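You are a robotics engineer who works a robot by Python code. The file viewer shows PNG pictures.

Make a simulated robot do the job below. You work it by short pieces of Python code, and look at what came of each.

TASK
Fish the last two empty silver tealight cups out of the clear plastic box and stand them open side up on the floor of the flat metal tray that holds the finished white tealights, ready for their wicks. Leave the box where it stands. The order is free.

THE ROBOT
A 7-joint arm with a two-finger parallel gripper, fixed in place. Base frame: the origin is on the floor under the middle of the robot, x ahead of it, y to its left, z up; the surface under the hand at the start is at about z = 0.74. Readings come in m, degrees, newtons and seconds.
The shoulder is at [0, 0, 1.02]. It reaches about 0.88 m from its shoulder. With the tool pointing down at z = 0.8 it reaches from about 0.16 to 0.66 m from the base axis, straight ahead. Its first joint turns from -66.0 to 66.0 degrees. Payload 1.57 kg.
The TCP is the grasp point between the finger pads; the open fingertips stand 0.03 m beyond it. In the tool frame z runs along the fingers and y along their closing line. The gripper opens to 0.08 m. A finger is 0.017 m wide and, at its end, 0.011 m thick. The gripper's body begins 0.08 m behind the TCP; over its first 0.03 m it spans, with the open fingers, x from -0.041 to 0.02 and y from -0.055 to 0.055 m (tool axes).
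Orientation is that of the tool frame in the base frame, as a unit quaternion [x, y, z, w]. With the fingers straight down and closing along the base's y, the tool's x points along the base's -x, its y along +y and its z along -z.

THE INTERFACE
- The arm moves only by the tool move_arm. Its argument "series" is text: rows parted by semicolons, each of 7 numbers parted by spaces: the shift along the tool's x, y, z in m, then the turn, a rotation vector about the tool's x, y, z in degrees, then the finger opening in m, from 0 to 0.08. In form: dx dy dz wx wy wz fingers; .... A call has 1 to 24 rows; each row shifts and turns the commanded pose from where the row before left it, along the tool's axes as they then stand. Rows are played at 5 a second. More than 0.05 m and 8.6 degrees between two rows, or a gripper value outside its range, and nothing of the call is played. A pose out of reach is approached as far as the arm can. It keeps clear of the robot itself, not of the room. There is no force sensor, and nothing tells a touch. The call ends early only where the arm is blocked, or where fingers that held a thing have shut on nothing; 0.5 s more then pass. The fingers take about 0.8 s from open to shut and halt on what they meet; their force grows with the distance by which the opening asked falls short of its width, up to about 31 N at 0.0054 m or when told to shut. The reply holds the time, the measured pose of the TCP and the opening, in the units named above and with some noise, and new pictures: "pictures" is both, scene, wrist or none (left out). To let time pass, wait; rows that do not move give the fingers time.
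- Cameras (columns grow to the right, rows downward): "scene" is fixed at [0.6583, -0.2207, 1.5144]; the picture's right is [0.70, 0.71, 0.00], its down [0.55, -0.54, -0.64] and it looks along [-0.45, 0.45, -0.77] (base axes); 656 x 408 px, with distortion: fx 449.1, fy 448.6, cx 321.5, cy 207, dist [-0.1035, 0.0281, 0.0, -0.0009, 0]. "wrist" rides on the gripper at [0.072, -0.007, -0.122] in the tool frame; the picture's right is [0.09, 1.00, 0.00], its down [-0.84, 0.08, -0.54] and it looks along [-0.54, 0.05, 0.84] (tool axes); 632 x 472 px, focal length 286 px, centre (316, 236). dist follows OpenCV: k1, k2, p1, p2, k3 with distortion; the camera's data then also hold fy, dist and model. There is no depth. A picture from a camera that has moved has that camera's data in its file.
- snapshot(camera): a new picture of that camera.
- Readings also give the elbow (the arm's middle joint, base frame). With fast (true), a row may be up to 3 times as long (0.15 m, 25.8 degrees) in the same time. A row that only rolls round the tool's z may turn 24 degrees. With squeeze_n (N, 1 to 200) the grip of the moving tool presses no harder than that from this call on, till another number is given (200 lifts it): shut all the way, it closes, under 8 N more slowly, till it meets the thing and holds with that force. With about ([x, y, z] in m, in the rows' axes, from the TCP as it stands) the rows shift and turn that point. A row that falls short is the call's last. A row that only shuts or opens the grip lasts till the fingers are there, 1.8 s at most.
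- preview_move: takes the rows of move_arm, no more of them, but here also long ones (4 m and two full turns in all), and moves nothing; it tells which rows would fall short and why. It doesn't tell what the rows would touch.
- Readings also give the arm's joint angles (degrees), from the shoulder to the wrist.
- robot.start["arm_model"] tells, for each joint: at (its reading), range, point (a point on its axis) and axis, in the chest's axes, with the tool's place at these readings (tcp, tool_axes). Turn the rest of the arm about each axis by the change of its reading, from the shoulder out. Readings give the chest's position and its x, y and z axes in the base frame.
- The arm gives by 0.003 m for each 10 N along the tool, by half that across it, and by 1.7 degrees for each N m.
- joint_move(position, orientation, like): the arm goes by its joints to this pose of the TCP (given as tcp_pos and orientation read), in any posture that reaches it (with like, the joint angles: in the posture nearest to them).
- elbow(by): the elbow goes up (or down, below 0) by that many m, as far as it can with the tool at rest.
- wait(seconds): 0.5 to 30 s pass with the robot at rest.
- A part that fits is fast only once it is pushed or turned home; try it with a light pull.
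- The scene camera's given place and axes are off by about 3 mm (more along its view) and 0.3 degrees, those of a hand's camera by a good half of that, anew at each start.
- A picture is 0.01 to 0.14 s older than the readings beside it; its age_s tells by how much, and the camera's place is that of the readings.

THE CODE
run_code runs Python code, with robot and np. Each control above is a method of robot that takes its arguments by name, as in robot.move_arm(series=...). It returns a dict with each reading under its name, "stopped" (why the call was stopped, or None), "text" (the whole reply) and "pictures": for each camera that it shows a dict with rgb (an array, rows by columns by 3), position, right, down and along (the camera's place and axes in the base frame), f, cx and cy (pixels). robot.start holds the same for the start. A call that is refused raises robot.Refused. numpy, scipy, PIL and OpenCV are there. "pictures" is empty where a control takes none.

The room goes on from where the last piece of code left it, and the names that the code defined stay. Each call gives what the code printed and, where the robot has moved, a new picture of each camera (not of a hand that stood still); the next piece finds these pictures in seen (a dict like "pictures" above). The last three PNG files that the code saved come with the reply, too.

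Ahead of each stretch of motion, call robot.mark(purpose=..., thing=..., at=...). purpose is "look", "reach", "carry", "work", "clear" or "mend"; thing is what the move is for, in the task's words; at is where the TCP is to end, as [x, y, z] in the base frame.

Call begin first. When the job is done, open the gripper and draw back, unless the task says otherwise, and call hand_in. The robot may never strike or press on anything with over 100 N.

Request:
begin()

```text
The code runs in /workdir/runs/start0.
time: 0.0
tcp_pos: [0.413, 0.3016, 1.0572]
orientation: [0.0, 1.0, 0.0, 0.0]
finger_gap: 0.0798
joint angles: [-36.2, 31.2, 2.5, 69.2, 0.0, 77.0, 36.2]
elbow: [0.1792, 0.1292, 1.3154]
chest position: [0.0006, 0.0001, 1.0209]
chest axes: [[1.0, 0.0004, 0.0], [-0.0004, 1.0, 0.0], [0.0, 0.0, 1.0]]
at 0 s; pictures: scene, wrist
```

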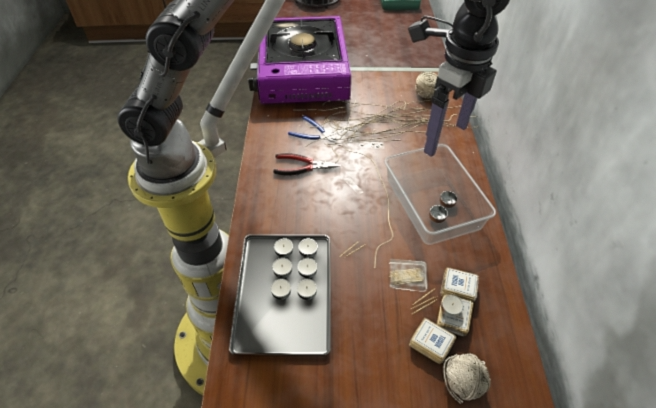

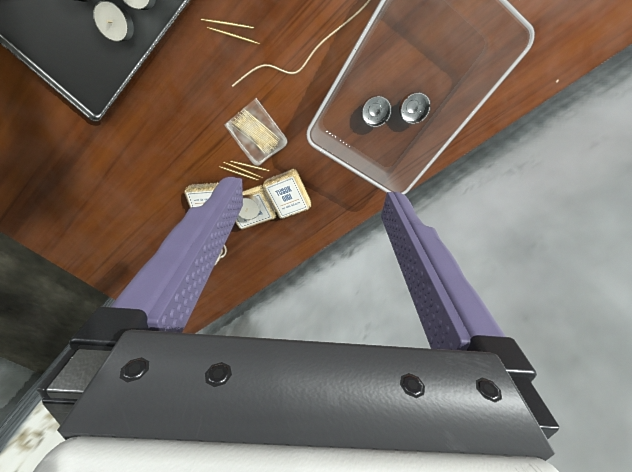

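```python
import cv2, pickle
from PIL import Image
S=robot.start
print(S.keys()); print(S['text'])
for k,p in S['pictures'].items():
    print(k,{a:(b if a!='rgb' else b.shape) for a,b in p.items()})
print(S['arm_model'])
def crop(p,box,s,name):
    im=Image.fromarray(np.asarray(p['rgb']).astype(np.uint8)).crop(box)
    im=im.resize((im.width*s,im.height*s),Image.BICUBIC); im.save(name)
crop(S['pictures']['scene'],(370,130,510,260),7,'a.png')
crop(S['pictures']['wrist'],(295,0,545,210),5,'b.png')
crop(S['pictures']['scene'],(215,220,355,370),7,'c.png')
```

```text
dict_keys(['stopped', 'text', 'time', 'tcp_pos', 'orientation', 'finger_gap', 'joint angles', 'elbow', 'chest position', 'chest axes', 'pictures', 'arm_model'])
time: 0.0
tcp_pos: [0.413, 0.3016, 1.0572]
orientation: [0.0, 1.0, 0.0, 0.0]
finger_gap: 0.0798
joint angles: [-36.2, 31.2, 2.5, 69.2, 0.0, 77.0, 36.2]
elbow: [0.1792, 0.1292, 1.3154]
chest position: [0.0006, 0.0001, 1.0209]
chest axes: [[1.0, 0.0004, 0.0], [-0.0004, 1.0, 0.0], [0.0, 0.0, 1.0]]
scene {'position': array([ 0.6583, -0.2207,  1.5144]), 'right': array([0.7046, 0.7096, 0.    ]), 'down': array([ 0.5479, -0.544 , -0.6355]), 'along': array([-0.451 ,  0.4478, -0.7721]), 'f': 449.1, 'cx': 321.5, 'cy': 207.0, 'fy': 448.6, 'dist': array([-0.1035,  0.0281,  0.    , -0.0009,  0.    ]), 'model': 'radial', 'age_s': 0.098, 'rgb': (408, 656, 3)}
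wrist {'position': array([0.3415, 0.2948, 1.1792]), 'right': array([-9.250e-02,  9.957e-01, -6.000e-04]), 'down': array([0.8377, 0.0781, 0.5405]), 'along': array([ 0.5383,  0.0495, -0.8413]), 'f': 286.5, 'cx': 316.0, 'cy': 236.0, 'age_s': 0.077, 'rgb': (472, 632, 3)}
{'at': [-36.19, 31.2, 2.54, 69.25, 0.0, 77.01, 36.17], 'range': [[-64.0, 64.0], [-84.0, 118.0], [-26.0, 95.0], [2.0, 147.0], [-164.0, 164.0], [-115.0, 115.0], [-172.0, 172.0]], 'point': [[0.0, 0.0, -0.118], [0.0, 0.0, 0.0], [0.0773, 0.0565, 0.1581], [0.1793, 0.1312, 0.2958], [0.2576, 0.1885, 0.3029], [0.4129, 0.3021, 0.2585], [0.4129, 0.3021, 0.1925]], 'axis': [[0.0, 0.0, -1.0], [-0.5905, 0.807, 0.0], [-0.5905, 0.807, 0.0], [-0.5905, 0.807, 0.0], [0.7864, 0.5754, -0.2247], [-0.5905, 0.807, -0.0001], [0.0001, 0.0, -1.0]], 'slides': [False, False, False, False, False, False, False], 'tcp': [0.4129, 0.3021, 0.0375], 'tool_axes': [[-1.0, -0.0004, -0.0001], [-0.0004, 1.0, 0.0], [0.0001, 0.0, -1.0]]}
at 0 s; pictures: a.png, b.png, c.png
```

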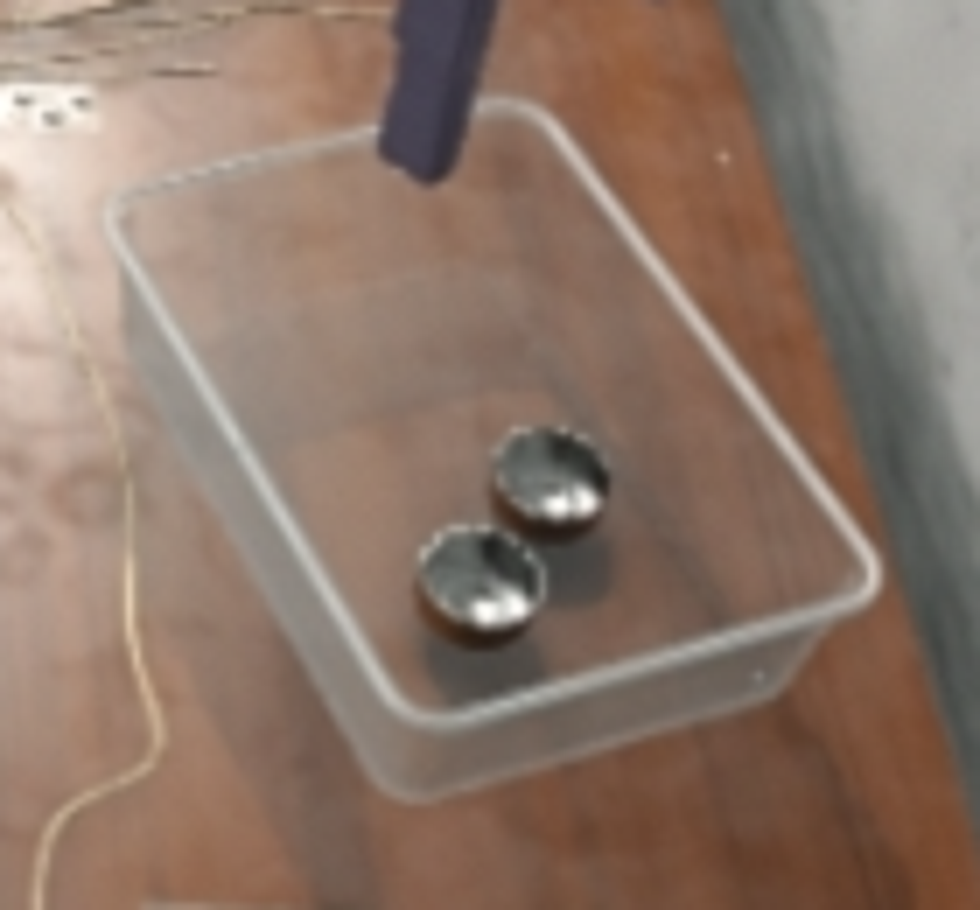

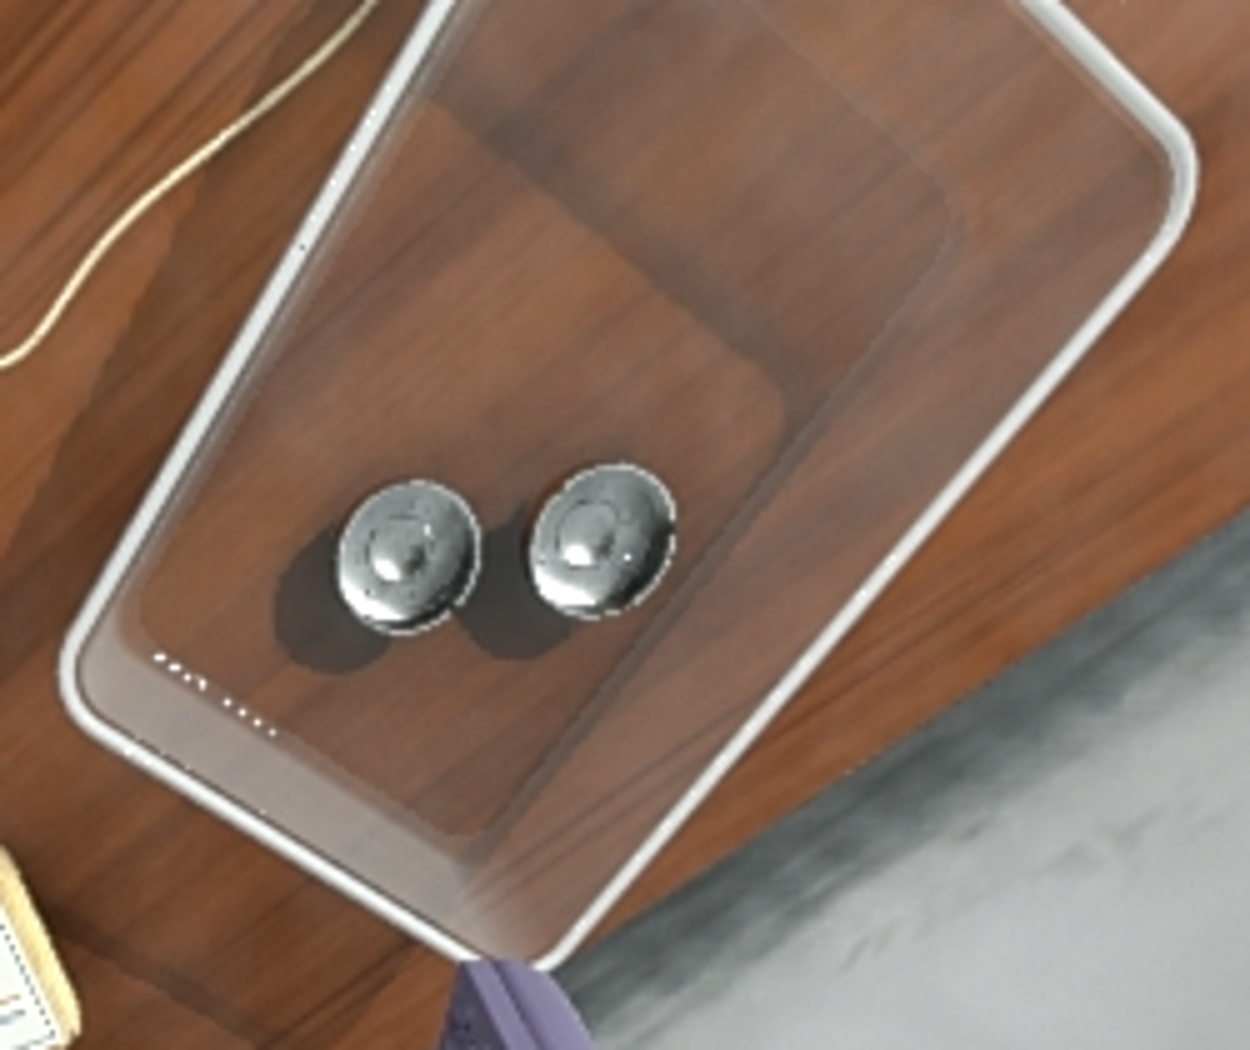

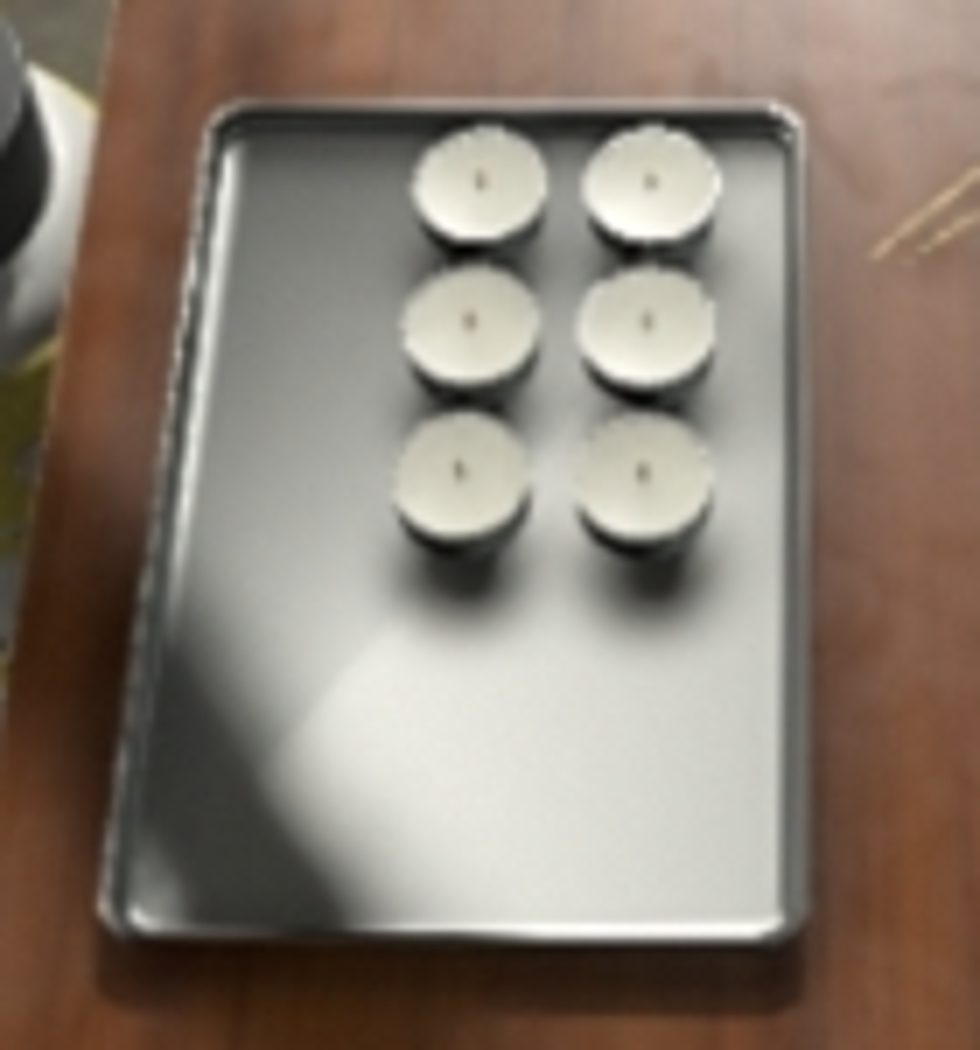

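```python
from scipy.spatial.transform import Rotation as R
np.set_printoptions(precision=4,suppress=True)
def ray(p,u,v):
    if 'dist' in p:
        K=np.array([[p['f'],0,p['cx']],[0,p['fy'],p['cy']],[0,0,1.]])
        x,y=cv2.undistortPoints(np.array([[[u,v]]],float),K,np.array(p['dist'],float))[0,0]
    else: x,y=(u-p['cx'])/p['f'],(v-p['cy'])/p['f']
    d=x*p['right']+y*p['down']+p['along']; return np.array(p['position']),d/np.linalg.norm(d)
def onz(p,u,v,z):
    o,d=ray(p,u,v); return o+d*(z-o[2])/d[2]
def proj(p,X):
    X=np.atleast_2d(X)-p['position']
    c=np.stack([X@p['right'],X@p['down'],X@p['along']],1)
    if 'dist' in p:
        K=np.array([[p['f'],0,p['cx']],[0,p['fy'],p['cy']],[0,0,1.]])
        return cv2.projectPoints(c,np.zeros(3),np.zeros(3),K,np.array(p['dist'],float))[0][:,0]
    return c[:,:2]/c[:,2:]*p['f']+[p['cx'],p['cy']]
def tri(*obs):
    A=np.zeros((3,3));b=np.zeros(3);rs=[ray(*o) for o in obs]
    for o,d in rs:
        M=np.eye(3)-np.outer(d,d);A+=M;b+=M@o
    X=np.linalg.solve(A,b)
    return X,[round(float(np.linalg.norm(np.cross(X-o,d))),4) for o,d in rs]
sc=S['pictures']['scene'];wr=S['pictures']['wrist']
A=lambda x,y:(sc,370+x/7-.5,130+y/7-.5)
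B=lambda x,y:(wr,295+x/5-.5,y/5-.5)
C=lambda x,y:(sc,215+x/7-.5,220+y/7-.5)
print('cup1',tri(A(482,577),B(409,556)))
print('cup2',tri(A(550,476),B(603,540)))
print('corner near-left',tri(A(412,720),B(68,690)))
print('corner far-right',tri(A(527,104),B(1188,165)))
print('corner near-right',tri(A(874,585),B(520,985)))
for z in (0.755,0.76):
    print([onz(*B(*q),z) for q in [(337,556),(481,556),(415,479),(403,635)]])
for q in [(215,103),(800,103),(805,940),(100,940)]: print('tray',onz(*C(*q),0.755))
for q in [(480,185),(651,185),(470,327),(647,327),(461,477),(643,477)]: print('tl',onz(*C(*q),0.758))
print(tri(C(643,477),(wr,110,20)))
crop(wr,(0,0,210,140),5,'a.png');crop(wr,(350,80,445,140),12,'b.png')
```

```text
cup1 (array([0.4037, 0.3848, 0.7595]), [0.0036, 0.0036])
cup2 (array([0.3946, 0.4367, 0.7573]), [0.003, 0.003])
corner near-left (array([0.4358, 0.2943, 0.803 ]), [0.0021, 0.0021])
corner far-right (array([0.3061, 0.5305, 0.7988]), [0.0056, 0.0056])
corner near-right (array([0.5049, 0.4294, 0.805 ]), [0.002, 0.002])
[array([0.4033, 0.3636, 0.755 ]), array([0.3997, 0.403 , 0.755 ]), array([0.3825, 0.381 , 0.755 ]), array([0.4221, 0.3859, 0.755 ])]
[array([0.4026, 0.3628, 0.76  ]), array([0.399 , 0.4017, 0.76  ]), array([0.382, 0.38 , 0.76 ]), array([0.4211, 0.3848, 0.76  ])]
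tray [0.1547 0.0545 0.755 ]
tray [0.2777 0.1786 0.755 ]
tray [ 0.4597 -0.0037  0.755 ]
tray [ 0.3365 -0.1292  0.755 ]
tl [0.2343 0.0899 0.758 ]
tl [0.2694 0.1253 0.758 ]
tl [0.2685 0.0556 0.758 ]
tl [0.3036 0.091  0.758 ]
tl [0.3027 0.0219 0.758 ]
tl [0.3376 0.0571 0.758 ]
(array([0.3358, 0.0545, 0.7623]), [0.0036, 0.0036])
at 0 s; pictures: a.png, b.png
```

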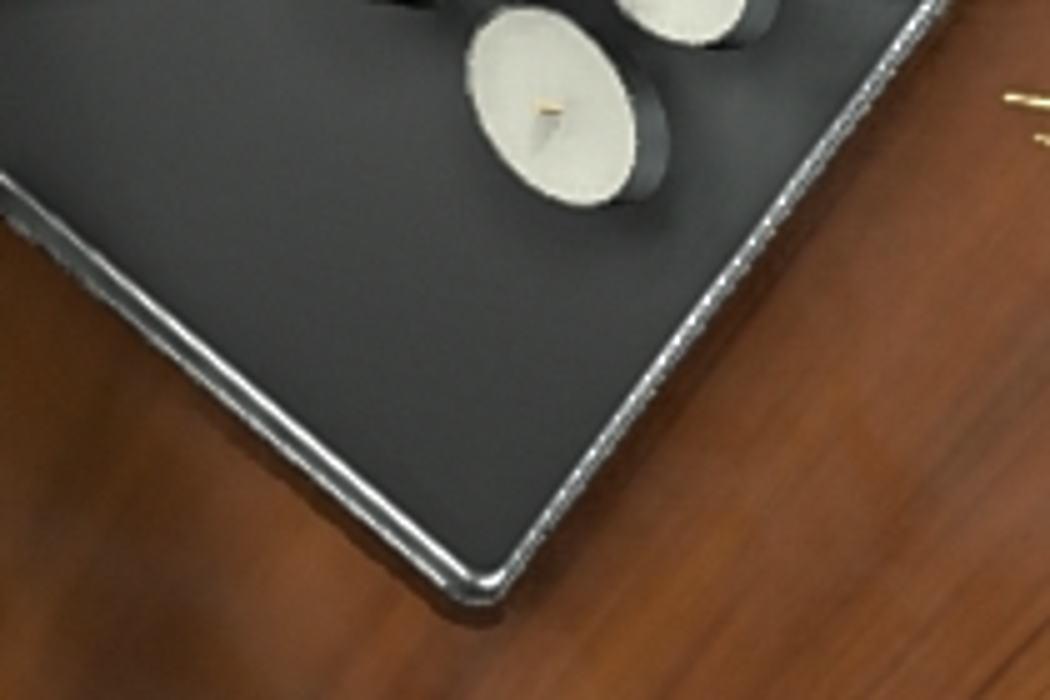

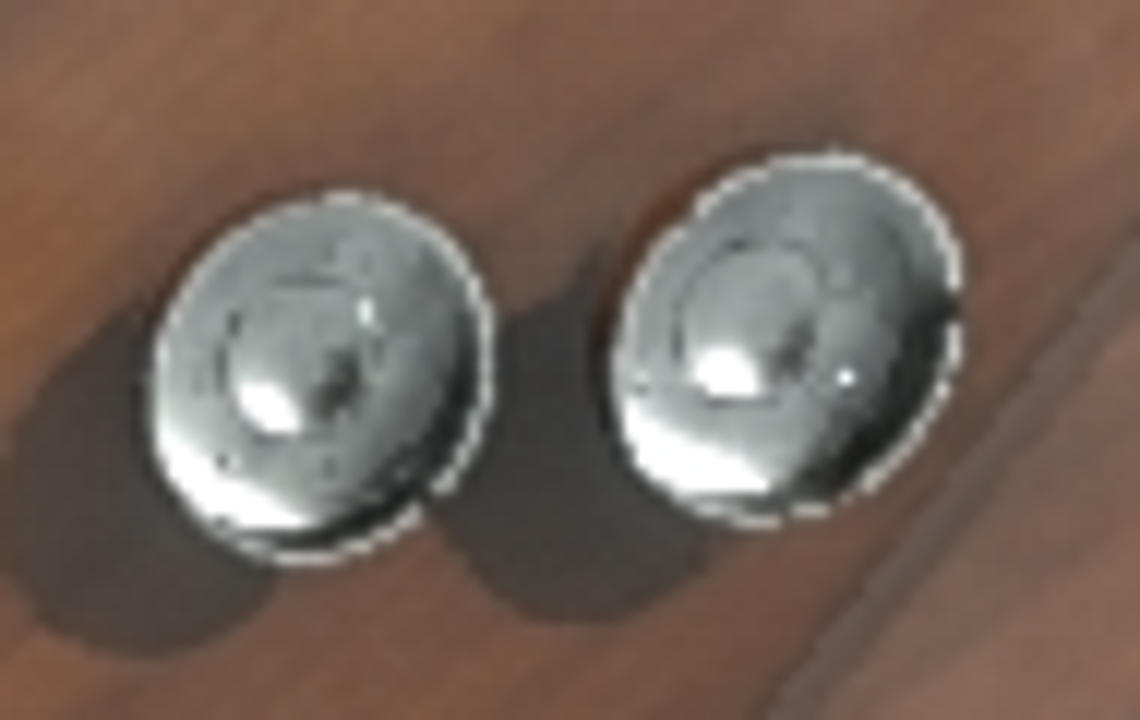

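```python
def topdown(p,z,x0,x1,y0,y1,res=0.0004,name=None,grid=0.02):
    xs=np.arange(x0,x1,res);ys=np.arange(y0,y1,res)
    X,Y=np.meshgrid(xs,ys,indexing='ij')
    uv=proj(p,np.stack([X.ravel(),Y.ravel(),np.full(X.size,z)],1)).reshape(len(xs),len(ys),2).astype(np.float32)
    im=cv2.remap(np.asarray(p['rgb']).astype(np.uint8),uv[...,0],uv[...,1],cv2.INTER_CUBIC)
    for x in np.arange(np.ceil(x0/grid)*grid,x1,grid):
        r=int(round((x-x0)/res));cv2.putText(im,'%.2f'%x,(0,r),0,0.4,(255,255,0),1)
        for y in np.arange(np.ceil(y0/grid)*grid,y1,grid):
            c=int(round((y-y0)/res));cv2.circle(im,(c,r),1,(0,255,0),-1)
    for y in np.arange(np.ceil(y0/grid)*grid,y1,grid):
        c=int(round((y-y0)/res));cv2.putText(im,'%.2f'%y,(c-12,12),0,0.4,(255,255,0),1)
    if name: Image.fromarray(im).save(name)
    return im
topdown(wr,0.802,0.2,0.56,0.25,0.6,name='a.png')
topdown(wr,0.742,0.2,0.56,0.25,0.6,name='b.png')
topdown(sc,0.802,0.2,0.56,0.25,0.6,name='c.png')
for q in [(445,0),(75,640),(100,735),(465,965),(560,955),(1175,235),(1170,120),(1040,0)]: print(onz(*B(*q),0.802))
```

```text
[0.2902 0.3591 0.802 ]
[0.422  0.2938 0.802 ]
[0.445  0.3022 0.802 ]
[0.5    0.4117 0.802 ]
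[0.4945 0.4378 0.802 ]
[0.3149 0.5275 0.802 ]
[0.2955 0.5164 0.802 ]
[0.279  0.4803 0.802 ]
at 0 s; pictures: a.png, b.png, c.png
```

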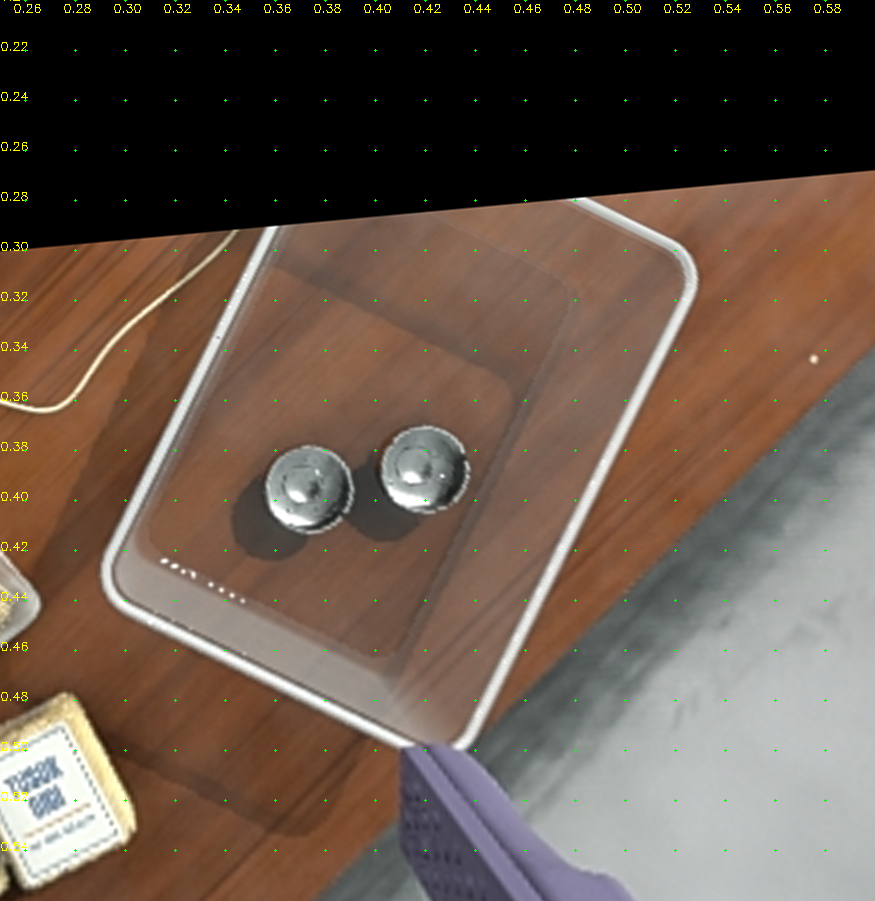

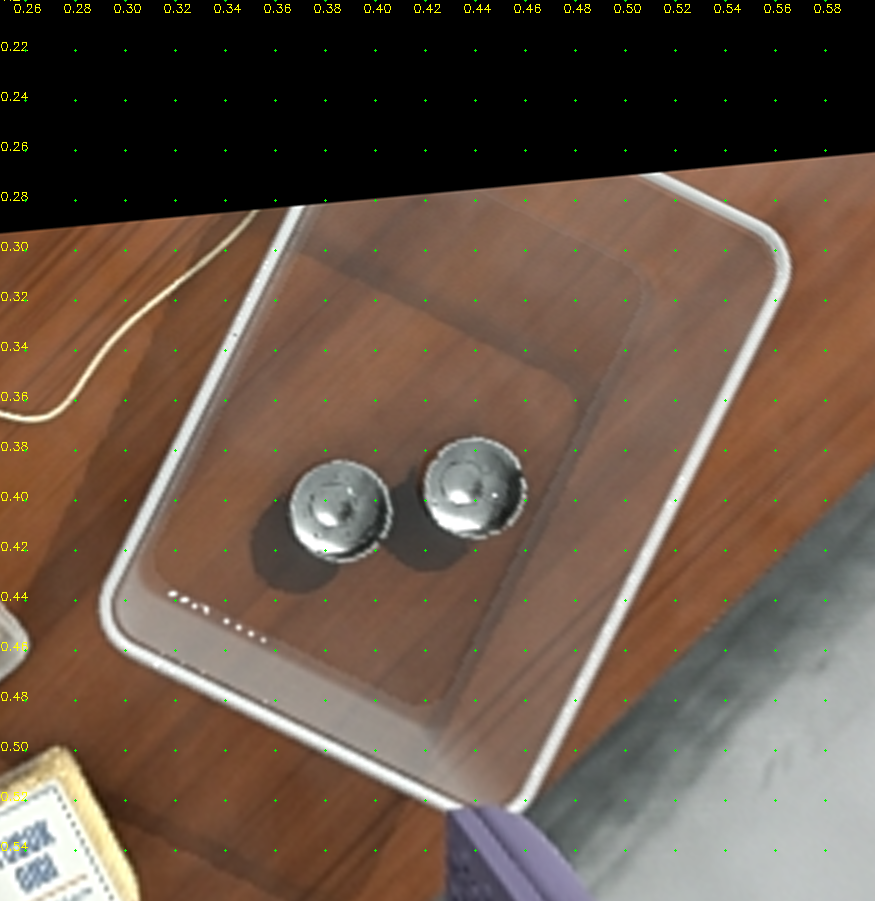

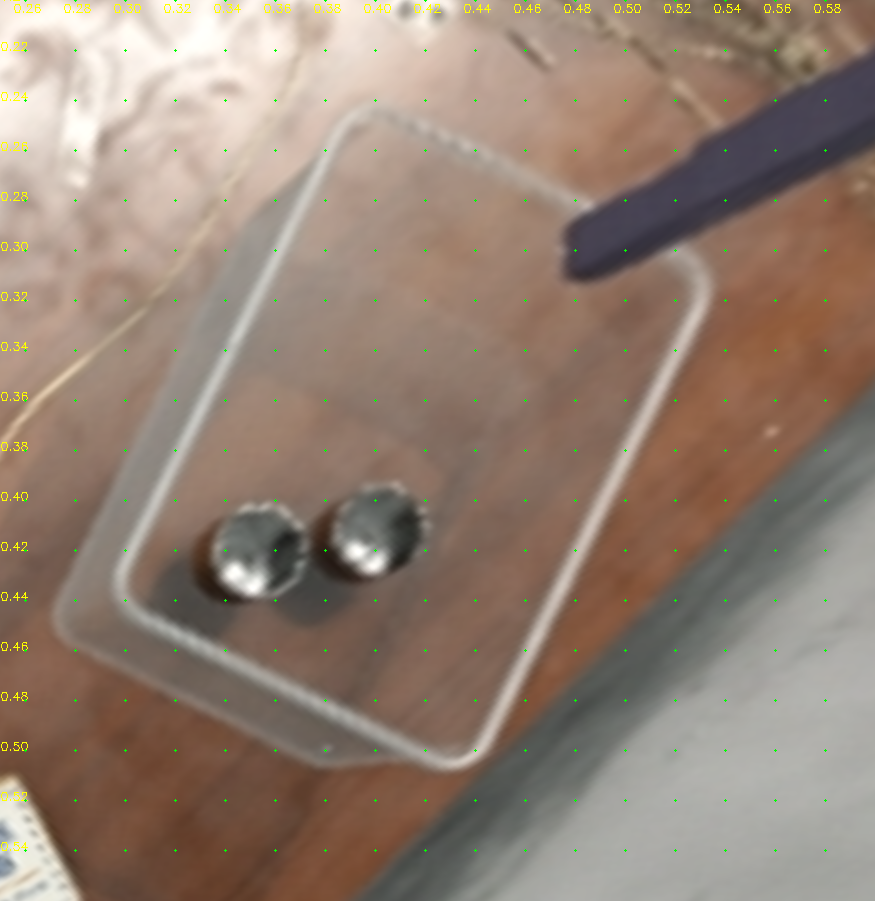

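```python
from scipy.interpolate import PchipInterpolator
R0=R.from_quat([0,1,0,0])
def Ry(yaw): return R.from_euler('z',yaw,degrees=True)*R0
cmd={'p':np.array(S['tcp_pos'],float),'yaw':0.0,'g':0.08}
def rows_from(ps,yaws,gs):
    p,y=cmd['p'],cmd['yaw'];out=[]
    for q,w,g in zip(ps,yaws,gs):
        d=Ry(y).inv().apply(q-p);rv=(Ry(y).inv()*Ry(w)).as_rotvec(degrees=True)
        assert np.linalg.norm(d)<0.05 and np.linalg.norm(rv)<8.6,(d,rv)
        out.append(' '.join('%.5f'%v for v in [*d,*rv,g]));p,y=q,w
    return '; '.join(out)
def ease(n):
    t=np.arange(1,n+1)/n;return t*t*(3-2*t)
def line(p,yaw,g,n):
    s=ease(n);p=np.array(p,float)
    return [cmd['p']+(p-cmd['p'])*k for k in s],[cmd['yaw']+(yaw-cmd['yaw'])*k for k in s],[g]*n
def play(path,**kw):
    global last
    ps,ys,gs=path
    last=robot.move_arm(series=rows_from(ps,ys,gs),**kw)
    cmd.update(p=np.array(ps[-1]),yaw=ys[-1],g=gs[-1])
    print(last['stopped'],'cmd',cmd['p'],'\n',last['text']);return last
path=line([0.401,0.383,0.86],63.4,0.058,12)
print(robot.preview_move(series=rows_from(*path))['text'])
T=np.array(S['tcp_pos'])
for y in(-0.04,0.04,-0.051,0.051):
    print(y,proj(wr,T+R0.apply([[0.0085,y,0.03],[-0.0085,y,0.03]])).ravel())
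crop(wr,(190,160,270,230),10,'a.png');crop(wr,(360,170,440,240),10,'b.png')
```

```text
every row is in reach
-0.04 [246.5991 178.7995 247.6893 205.9909]
0.04 [387.3381 191.0876 380.9699 217.0085]
-0.051 [226.7013 177.0622 228.8741 204.4356]
0.051 [406.1603 192.731  398.821  218.4842]
at 0 s; pictures: scene, wrist, a.png, b.png
```

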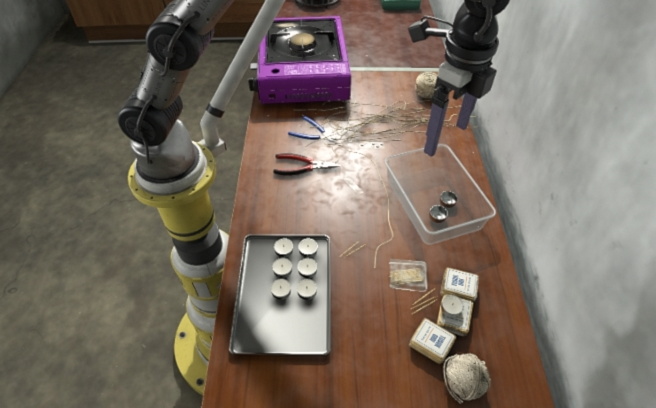

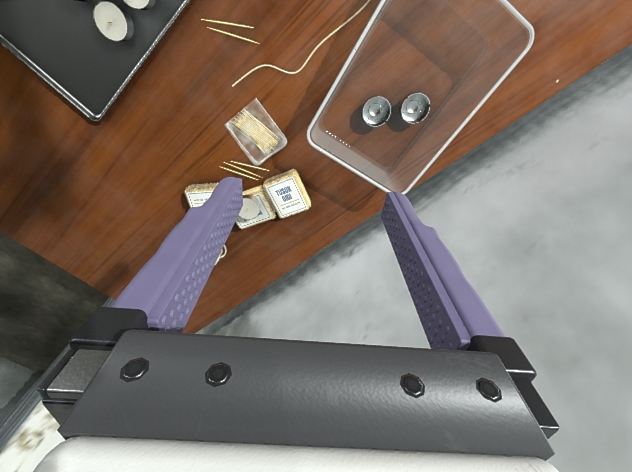

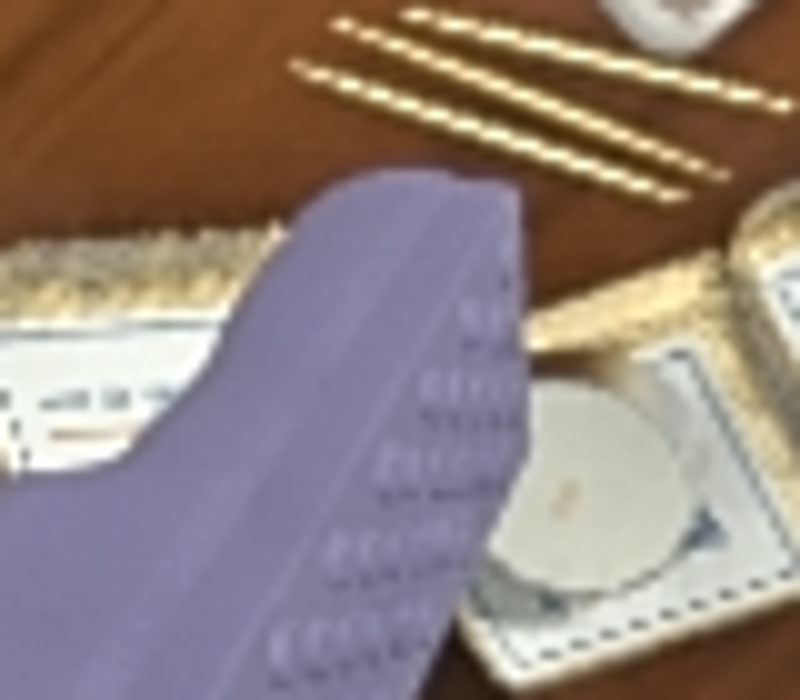

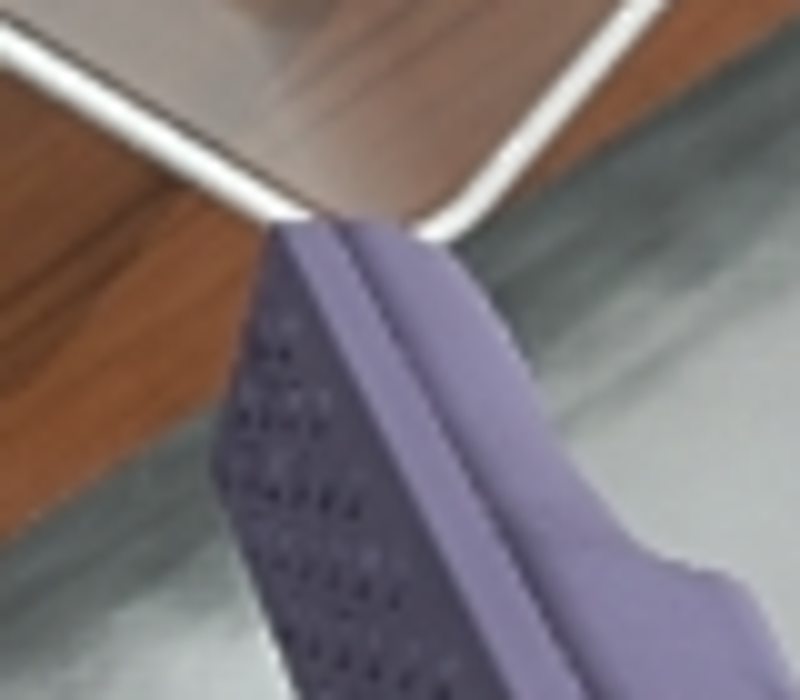

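```python
robot.mark(purpose='reach',thing='first empty silver tealight cup',at=[0.401,0.383,0.776])
r=play(path,pictures='both')
w1=r['pictures']['wrist'];s1=r['pictures']['scene']
crop(w1,(230,40,420,200),6,'a.png')
topdown(w1,0.758,0.33,0.47,0.33,0.49,res=0.00016,name='b.png',grid=0.01)
```

```text
None cmd [0.401 0.383 0.86 ] 
 time: 2.8
tcp_pos: [0.4009, 0.3849, 0.8586]
orientation: [-0.526, 0.851, 0.0, -0.002]
finger_gap: 0.058
joint angles: [-43.7, 45.4, 11.9, 68.2, 0.0, 54.6, -19.7]
elbow: [0.2178, 0.2087, 1.2235]
joints allow a turn about the tool's z of: [190.0, -150.0]
chest position: [0.0006, 0.0001, 1.0209]
chest axes: [[1.0, 0.0, 0.0], [0.0, 1.0, 0.0], [0.0, 0.0, 1.0]]
at 3 s; pictures: scene, wrist, a.png, b.png
```

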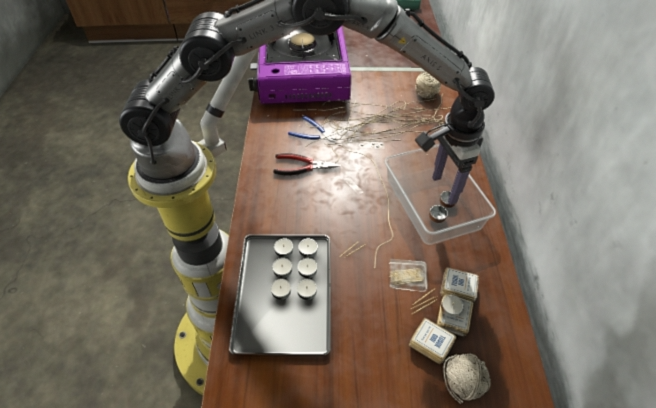

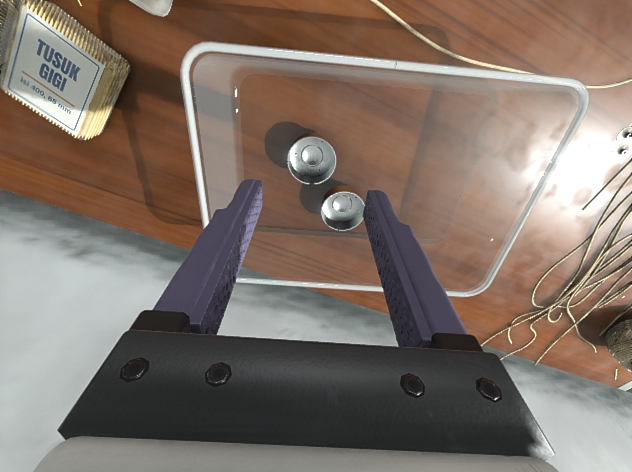

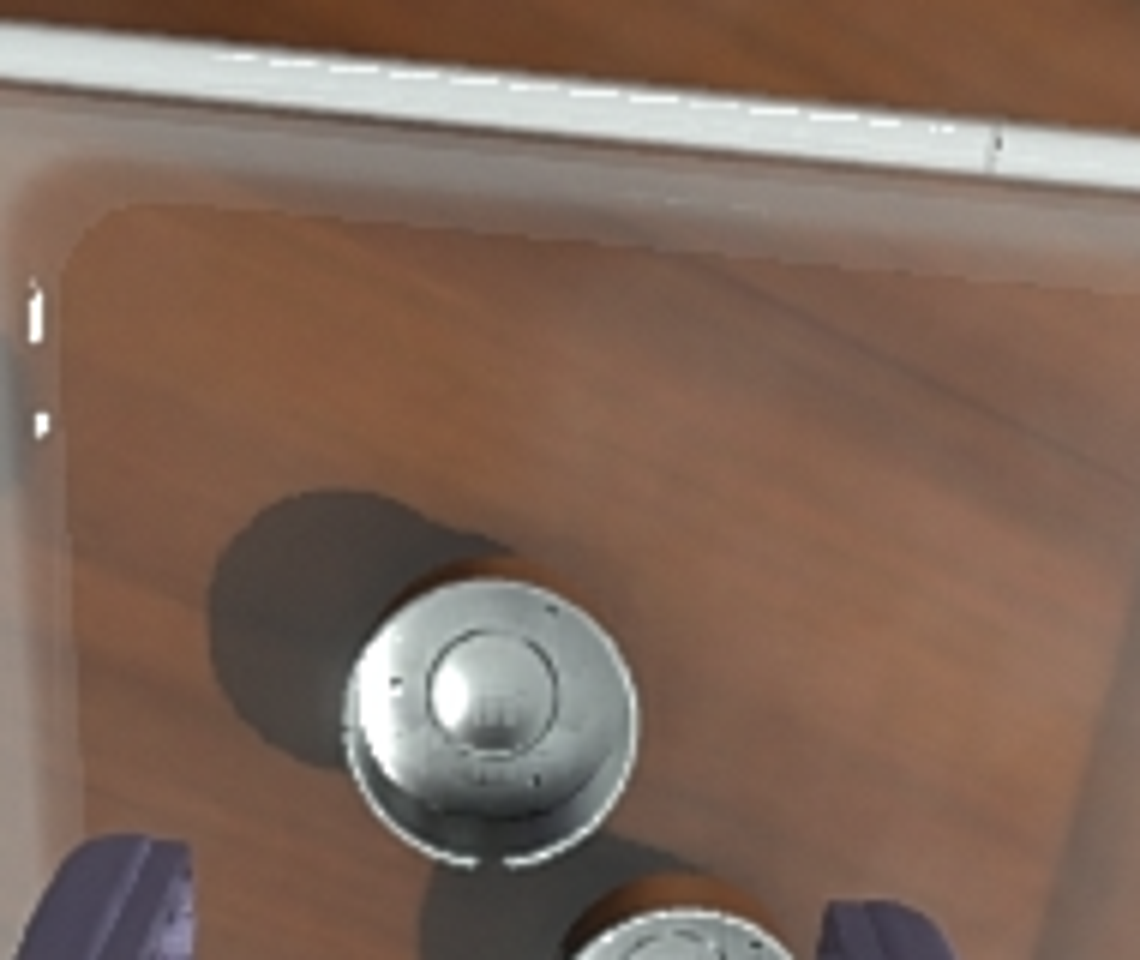

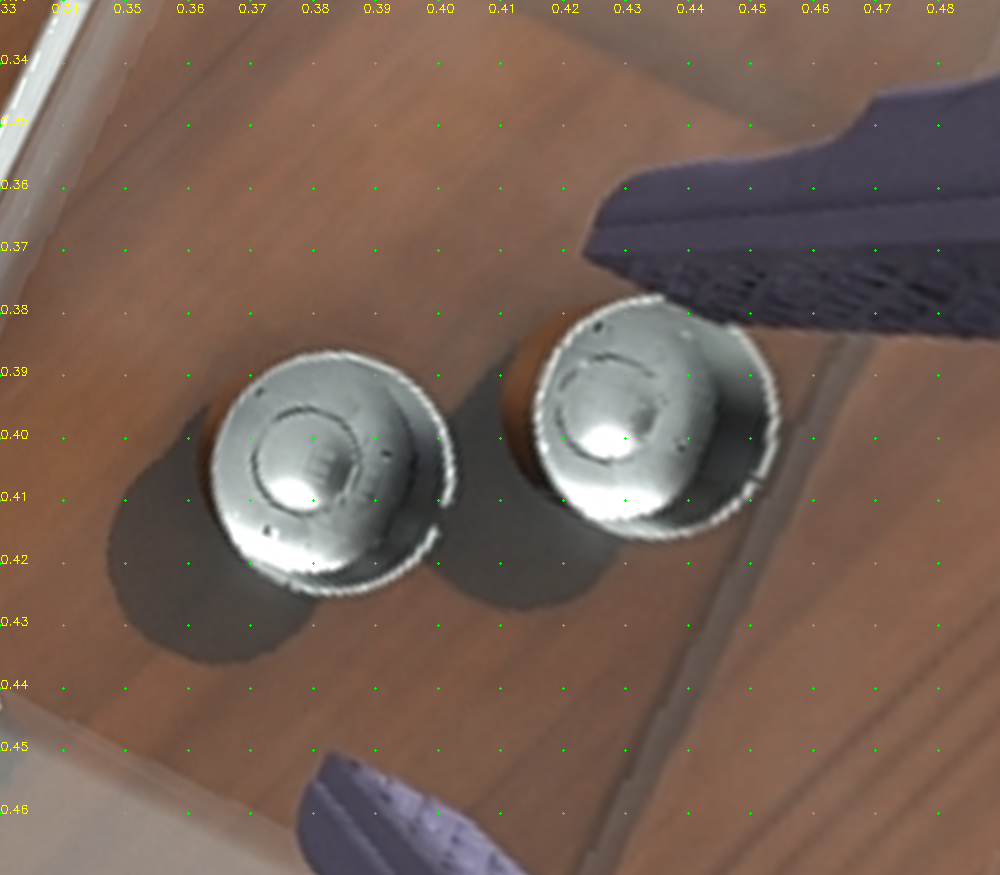

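```python
q=robot.snapshot(camera='wrist');print(q['text']);w1=q['pictures']['wrist'];print(w1['position'])
from scipy.optimize import least_squares
from scipy.ndimage import map_coordinates, gaussian_filter
def rimfit(p,c,z,r0=0.019,skip=None):
    g=np.asarray(p['rgb']).astype(float).min(2)
    best=None
    th=np.linspace(0,2*np.pi,120,endpoint=False)
    def score(x):
        def ring(r):
            uv=proj(p,np.stack([x[0]+r*np.cos(th),x[1]+r*np.sin(th),np.full_like(th,z)],1))
            return map_coordinates(g,[uv[:,1],uv[:,0]],order=1)
        return -np.mean(np.clip(ring(x[2]-0.0006)-ring(x[2]+0.0006),-20,120))
    from scipy.optimize import minimize
    x0=np.array([c[0],c[1],r0])
    o=minimize(score,x0,method='Nelder-Mead',options=dict(initial_simplex=np.vstack([x0,x0+np.eye(3)*0.001]),xatol=1e-6))
    return o.x,round(-o.fun)
for z in(0.75,0.758,0.766):
    print('z',z)
    for p,cs in((wr,[(0.4015,0.3828),(0.3935,0.4345)]),(w1,[(0.4056,0.3832),(0.3967,0.435)])):
        f=[]
        for c in cs:
            c=onz(p,*proj(p,[*c,0.758])[0],z);f.append(rimfit(p,c,z,0.0194))
        print(f,np.linalg.norm(f[0][0][:2]-f[1][0][:2]))
def rect(p,z,x0=0.24,x1=0.56,y0=0.2,y1=0.62,res=0.0005):
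    xs=np.arange(x0,x1,res);ys=np.arange(y0,y1,res);X,Y=np.meshgrid(xs,ys,indexing='ij')
    uv=proj(p,np.stack([X.ravel(),Y.ravel(),np.full(X.size,z)],1)).reshape(len(xs),len(ys),2).astype(np.float32)
    return cv2.remap(np.asarray(p['rgb']).astype(np.uint8),uv[...,0],uv[...,1],cv2.INTER_CUBIC)
Image.fromarray(rect(wr,0.74)).save('a.png');Image.fromarray(rect(w1,0.74)).save('b.png');Image.fromarray(rect(sc,0.74)).save('c.png')
```

```text
taken
[0.3763 0.3162 0.9808]
z 0.75
[(array([0.4032, 0.3847, 0.02  ]), 63), (array([0.3941, 0.4373, 0.02  ]), 63)] 0.05340514424532068
[(array([0.4068, 0.3857, 0.0202]), 83), (array([0.3974, 0.4393, 0.0202]), 73)] 0.054437672219241576
z 0.758
[(array([0.402 , 0.383 , 0.0196]), 64), (array([0.3932, 0.4347, 0.0196]), 64)] 0.05240548933723424
[(array([0.4057, 0.3832, 0.0195]), 85), (array([0.3967, 0.435 , 0.0196]), 74)] 0.0525423861991651
z 0.766
[(array([0.4009, 0.3813, 0.0192]), 65), (array([0.3922, 0.432 , 0.0193]), 65)] 0.05141281822232689
[(array([0.4047, 0.3808, 0.0188]), 86), (array([0.396 , 0.4307, 0.0189]), 76)] 0.05066596095550305
at 3 s; pictures: a.png, b.png, c.png
```

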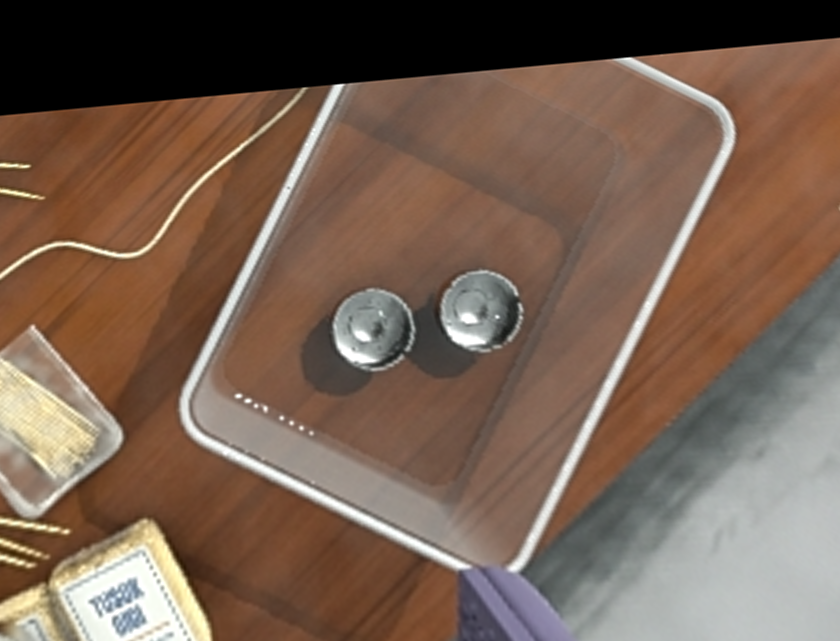

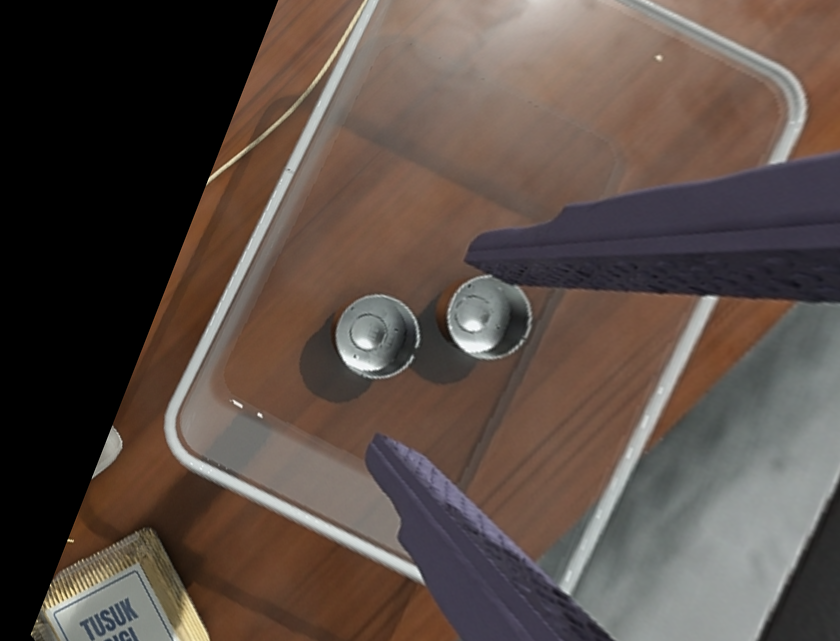

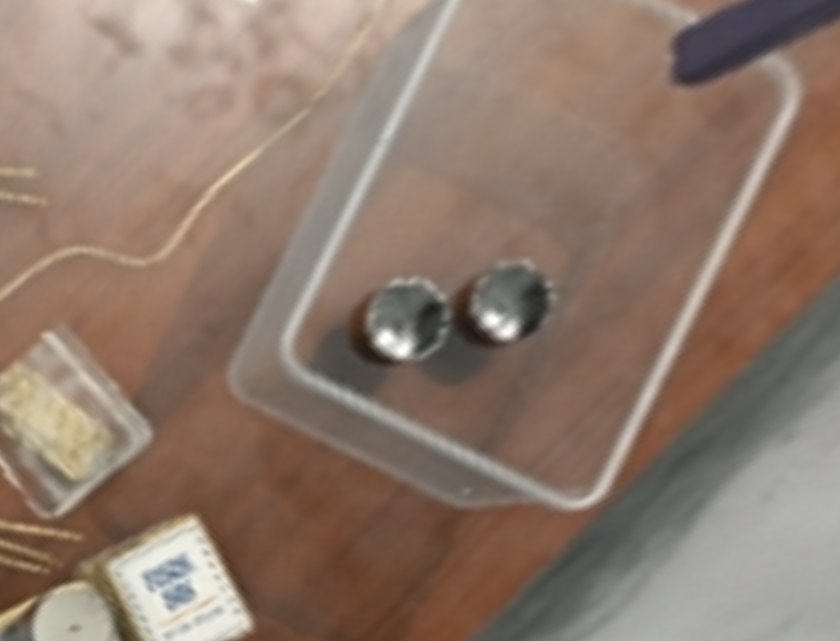

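```python
robot.mark(purpose='reach',thing='first empty silver tealight cup',at=[0.404,0.384,0.777])
r=play(line([0.404,0.3828,0.7785],63.4,0.058,6),pictures='both')
w2=r['pictures']['wrist']
crop(w2,(230,130,420,290),6,'a.png')
for z in (0.755,0.759,0.763):
    c=onz(w2,*proj(w2,[0.4057,0.3832,0.758])[0],z);print(z,rimfit(w2,c,z,0.0194))
```

```text
None cmd [0.404  0.3828 0.7785] 
 time: 4.4
tcp_pos: [0.4068, 0.3868, 0.7877]
orientation: [-0.523, 0.852, 0.006, 0.005]
finger_gap: 0.0579
joint angles: [-43.3, 51.6, 14.7, 66.1, 0.8, 46.9, -20.4]
elbow: [0.2357, 0.2192, 1.1838]
joints allow a turn about the tool's z of: [190.0, -150.0]
chest position: [0.0005, -0.0, 1.0209]
chest axes: [[1.0, 0.0, 0.0001], [0.0, 1.0, 0.0001], [-0.0001, -0.0001, 1.0]]
0.755 (array([0.4059, 0.3852, 0.0189]), 0)
0.759 (array([0.4058, 0.381 , 0.0196]), 1)
0.763 (array([0.4061, 0.3812, 0.0196]), 0)
at 4 s; pictures: scene, wrist, a.png
```

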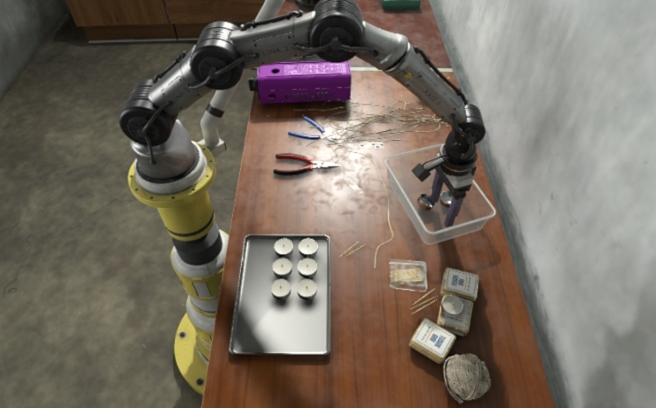

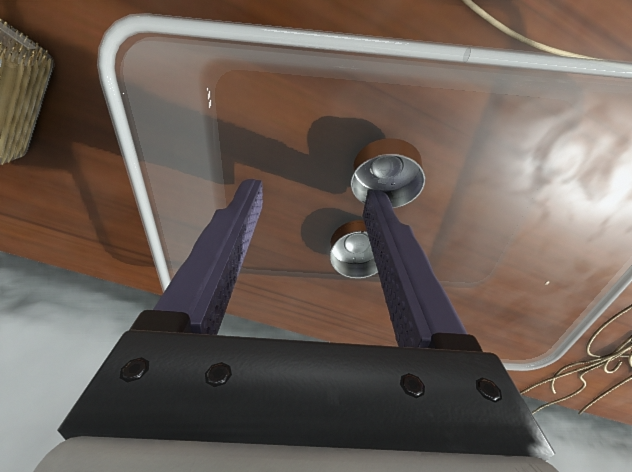

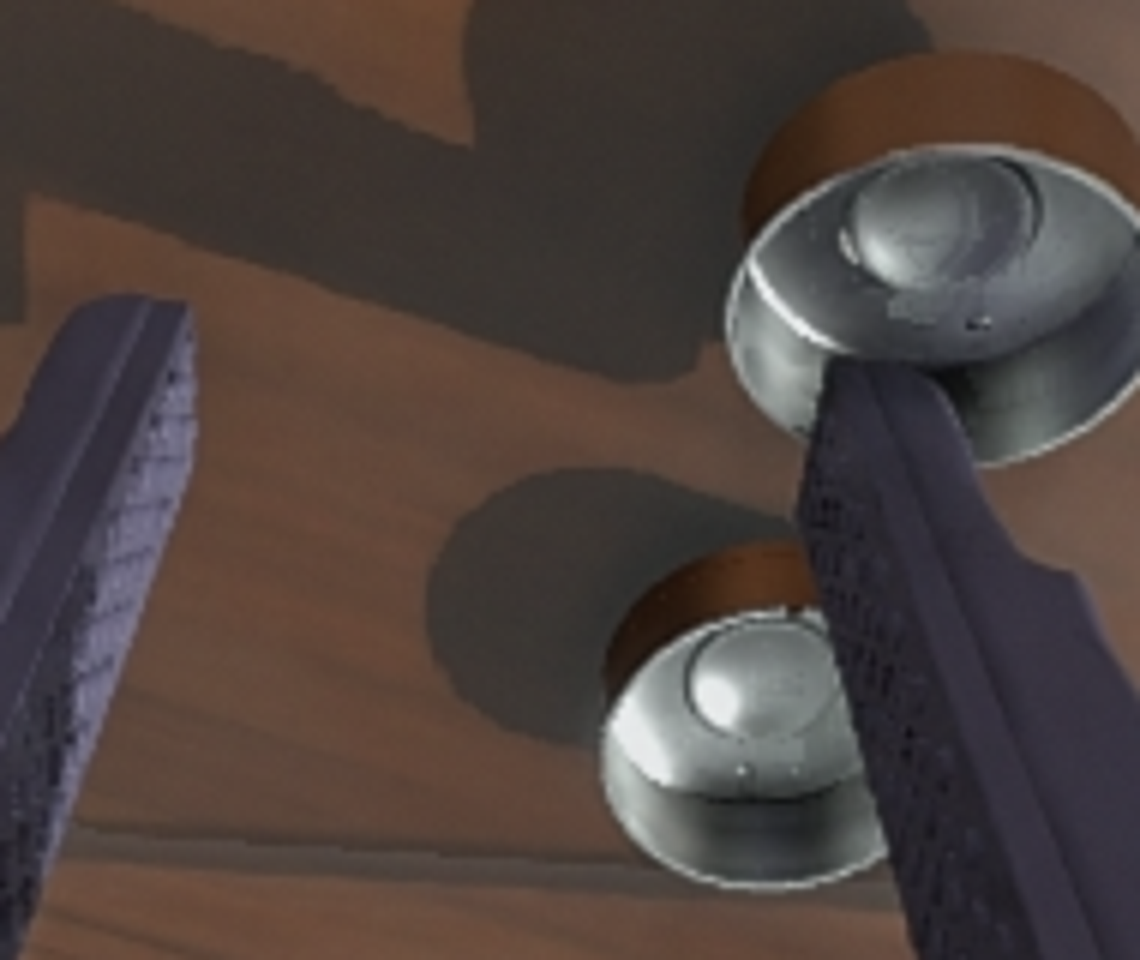

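```python
w2=seen['wrist']
crop(w2,(330,120,450,230),9,'a.png')
topdown(w2,0.758,0.32,0.47,0.33,0.49,res=0.00016,name='b.png',grid=0.01)
topdown(seen['scene'],0.802,0.2,0.56,0.25,0.6,name='c.png')
```

```text
at 4 s; pictures: a.png, b.png, c.png
```

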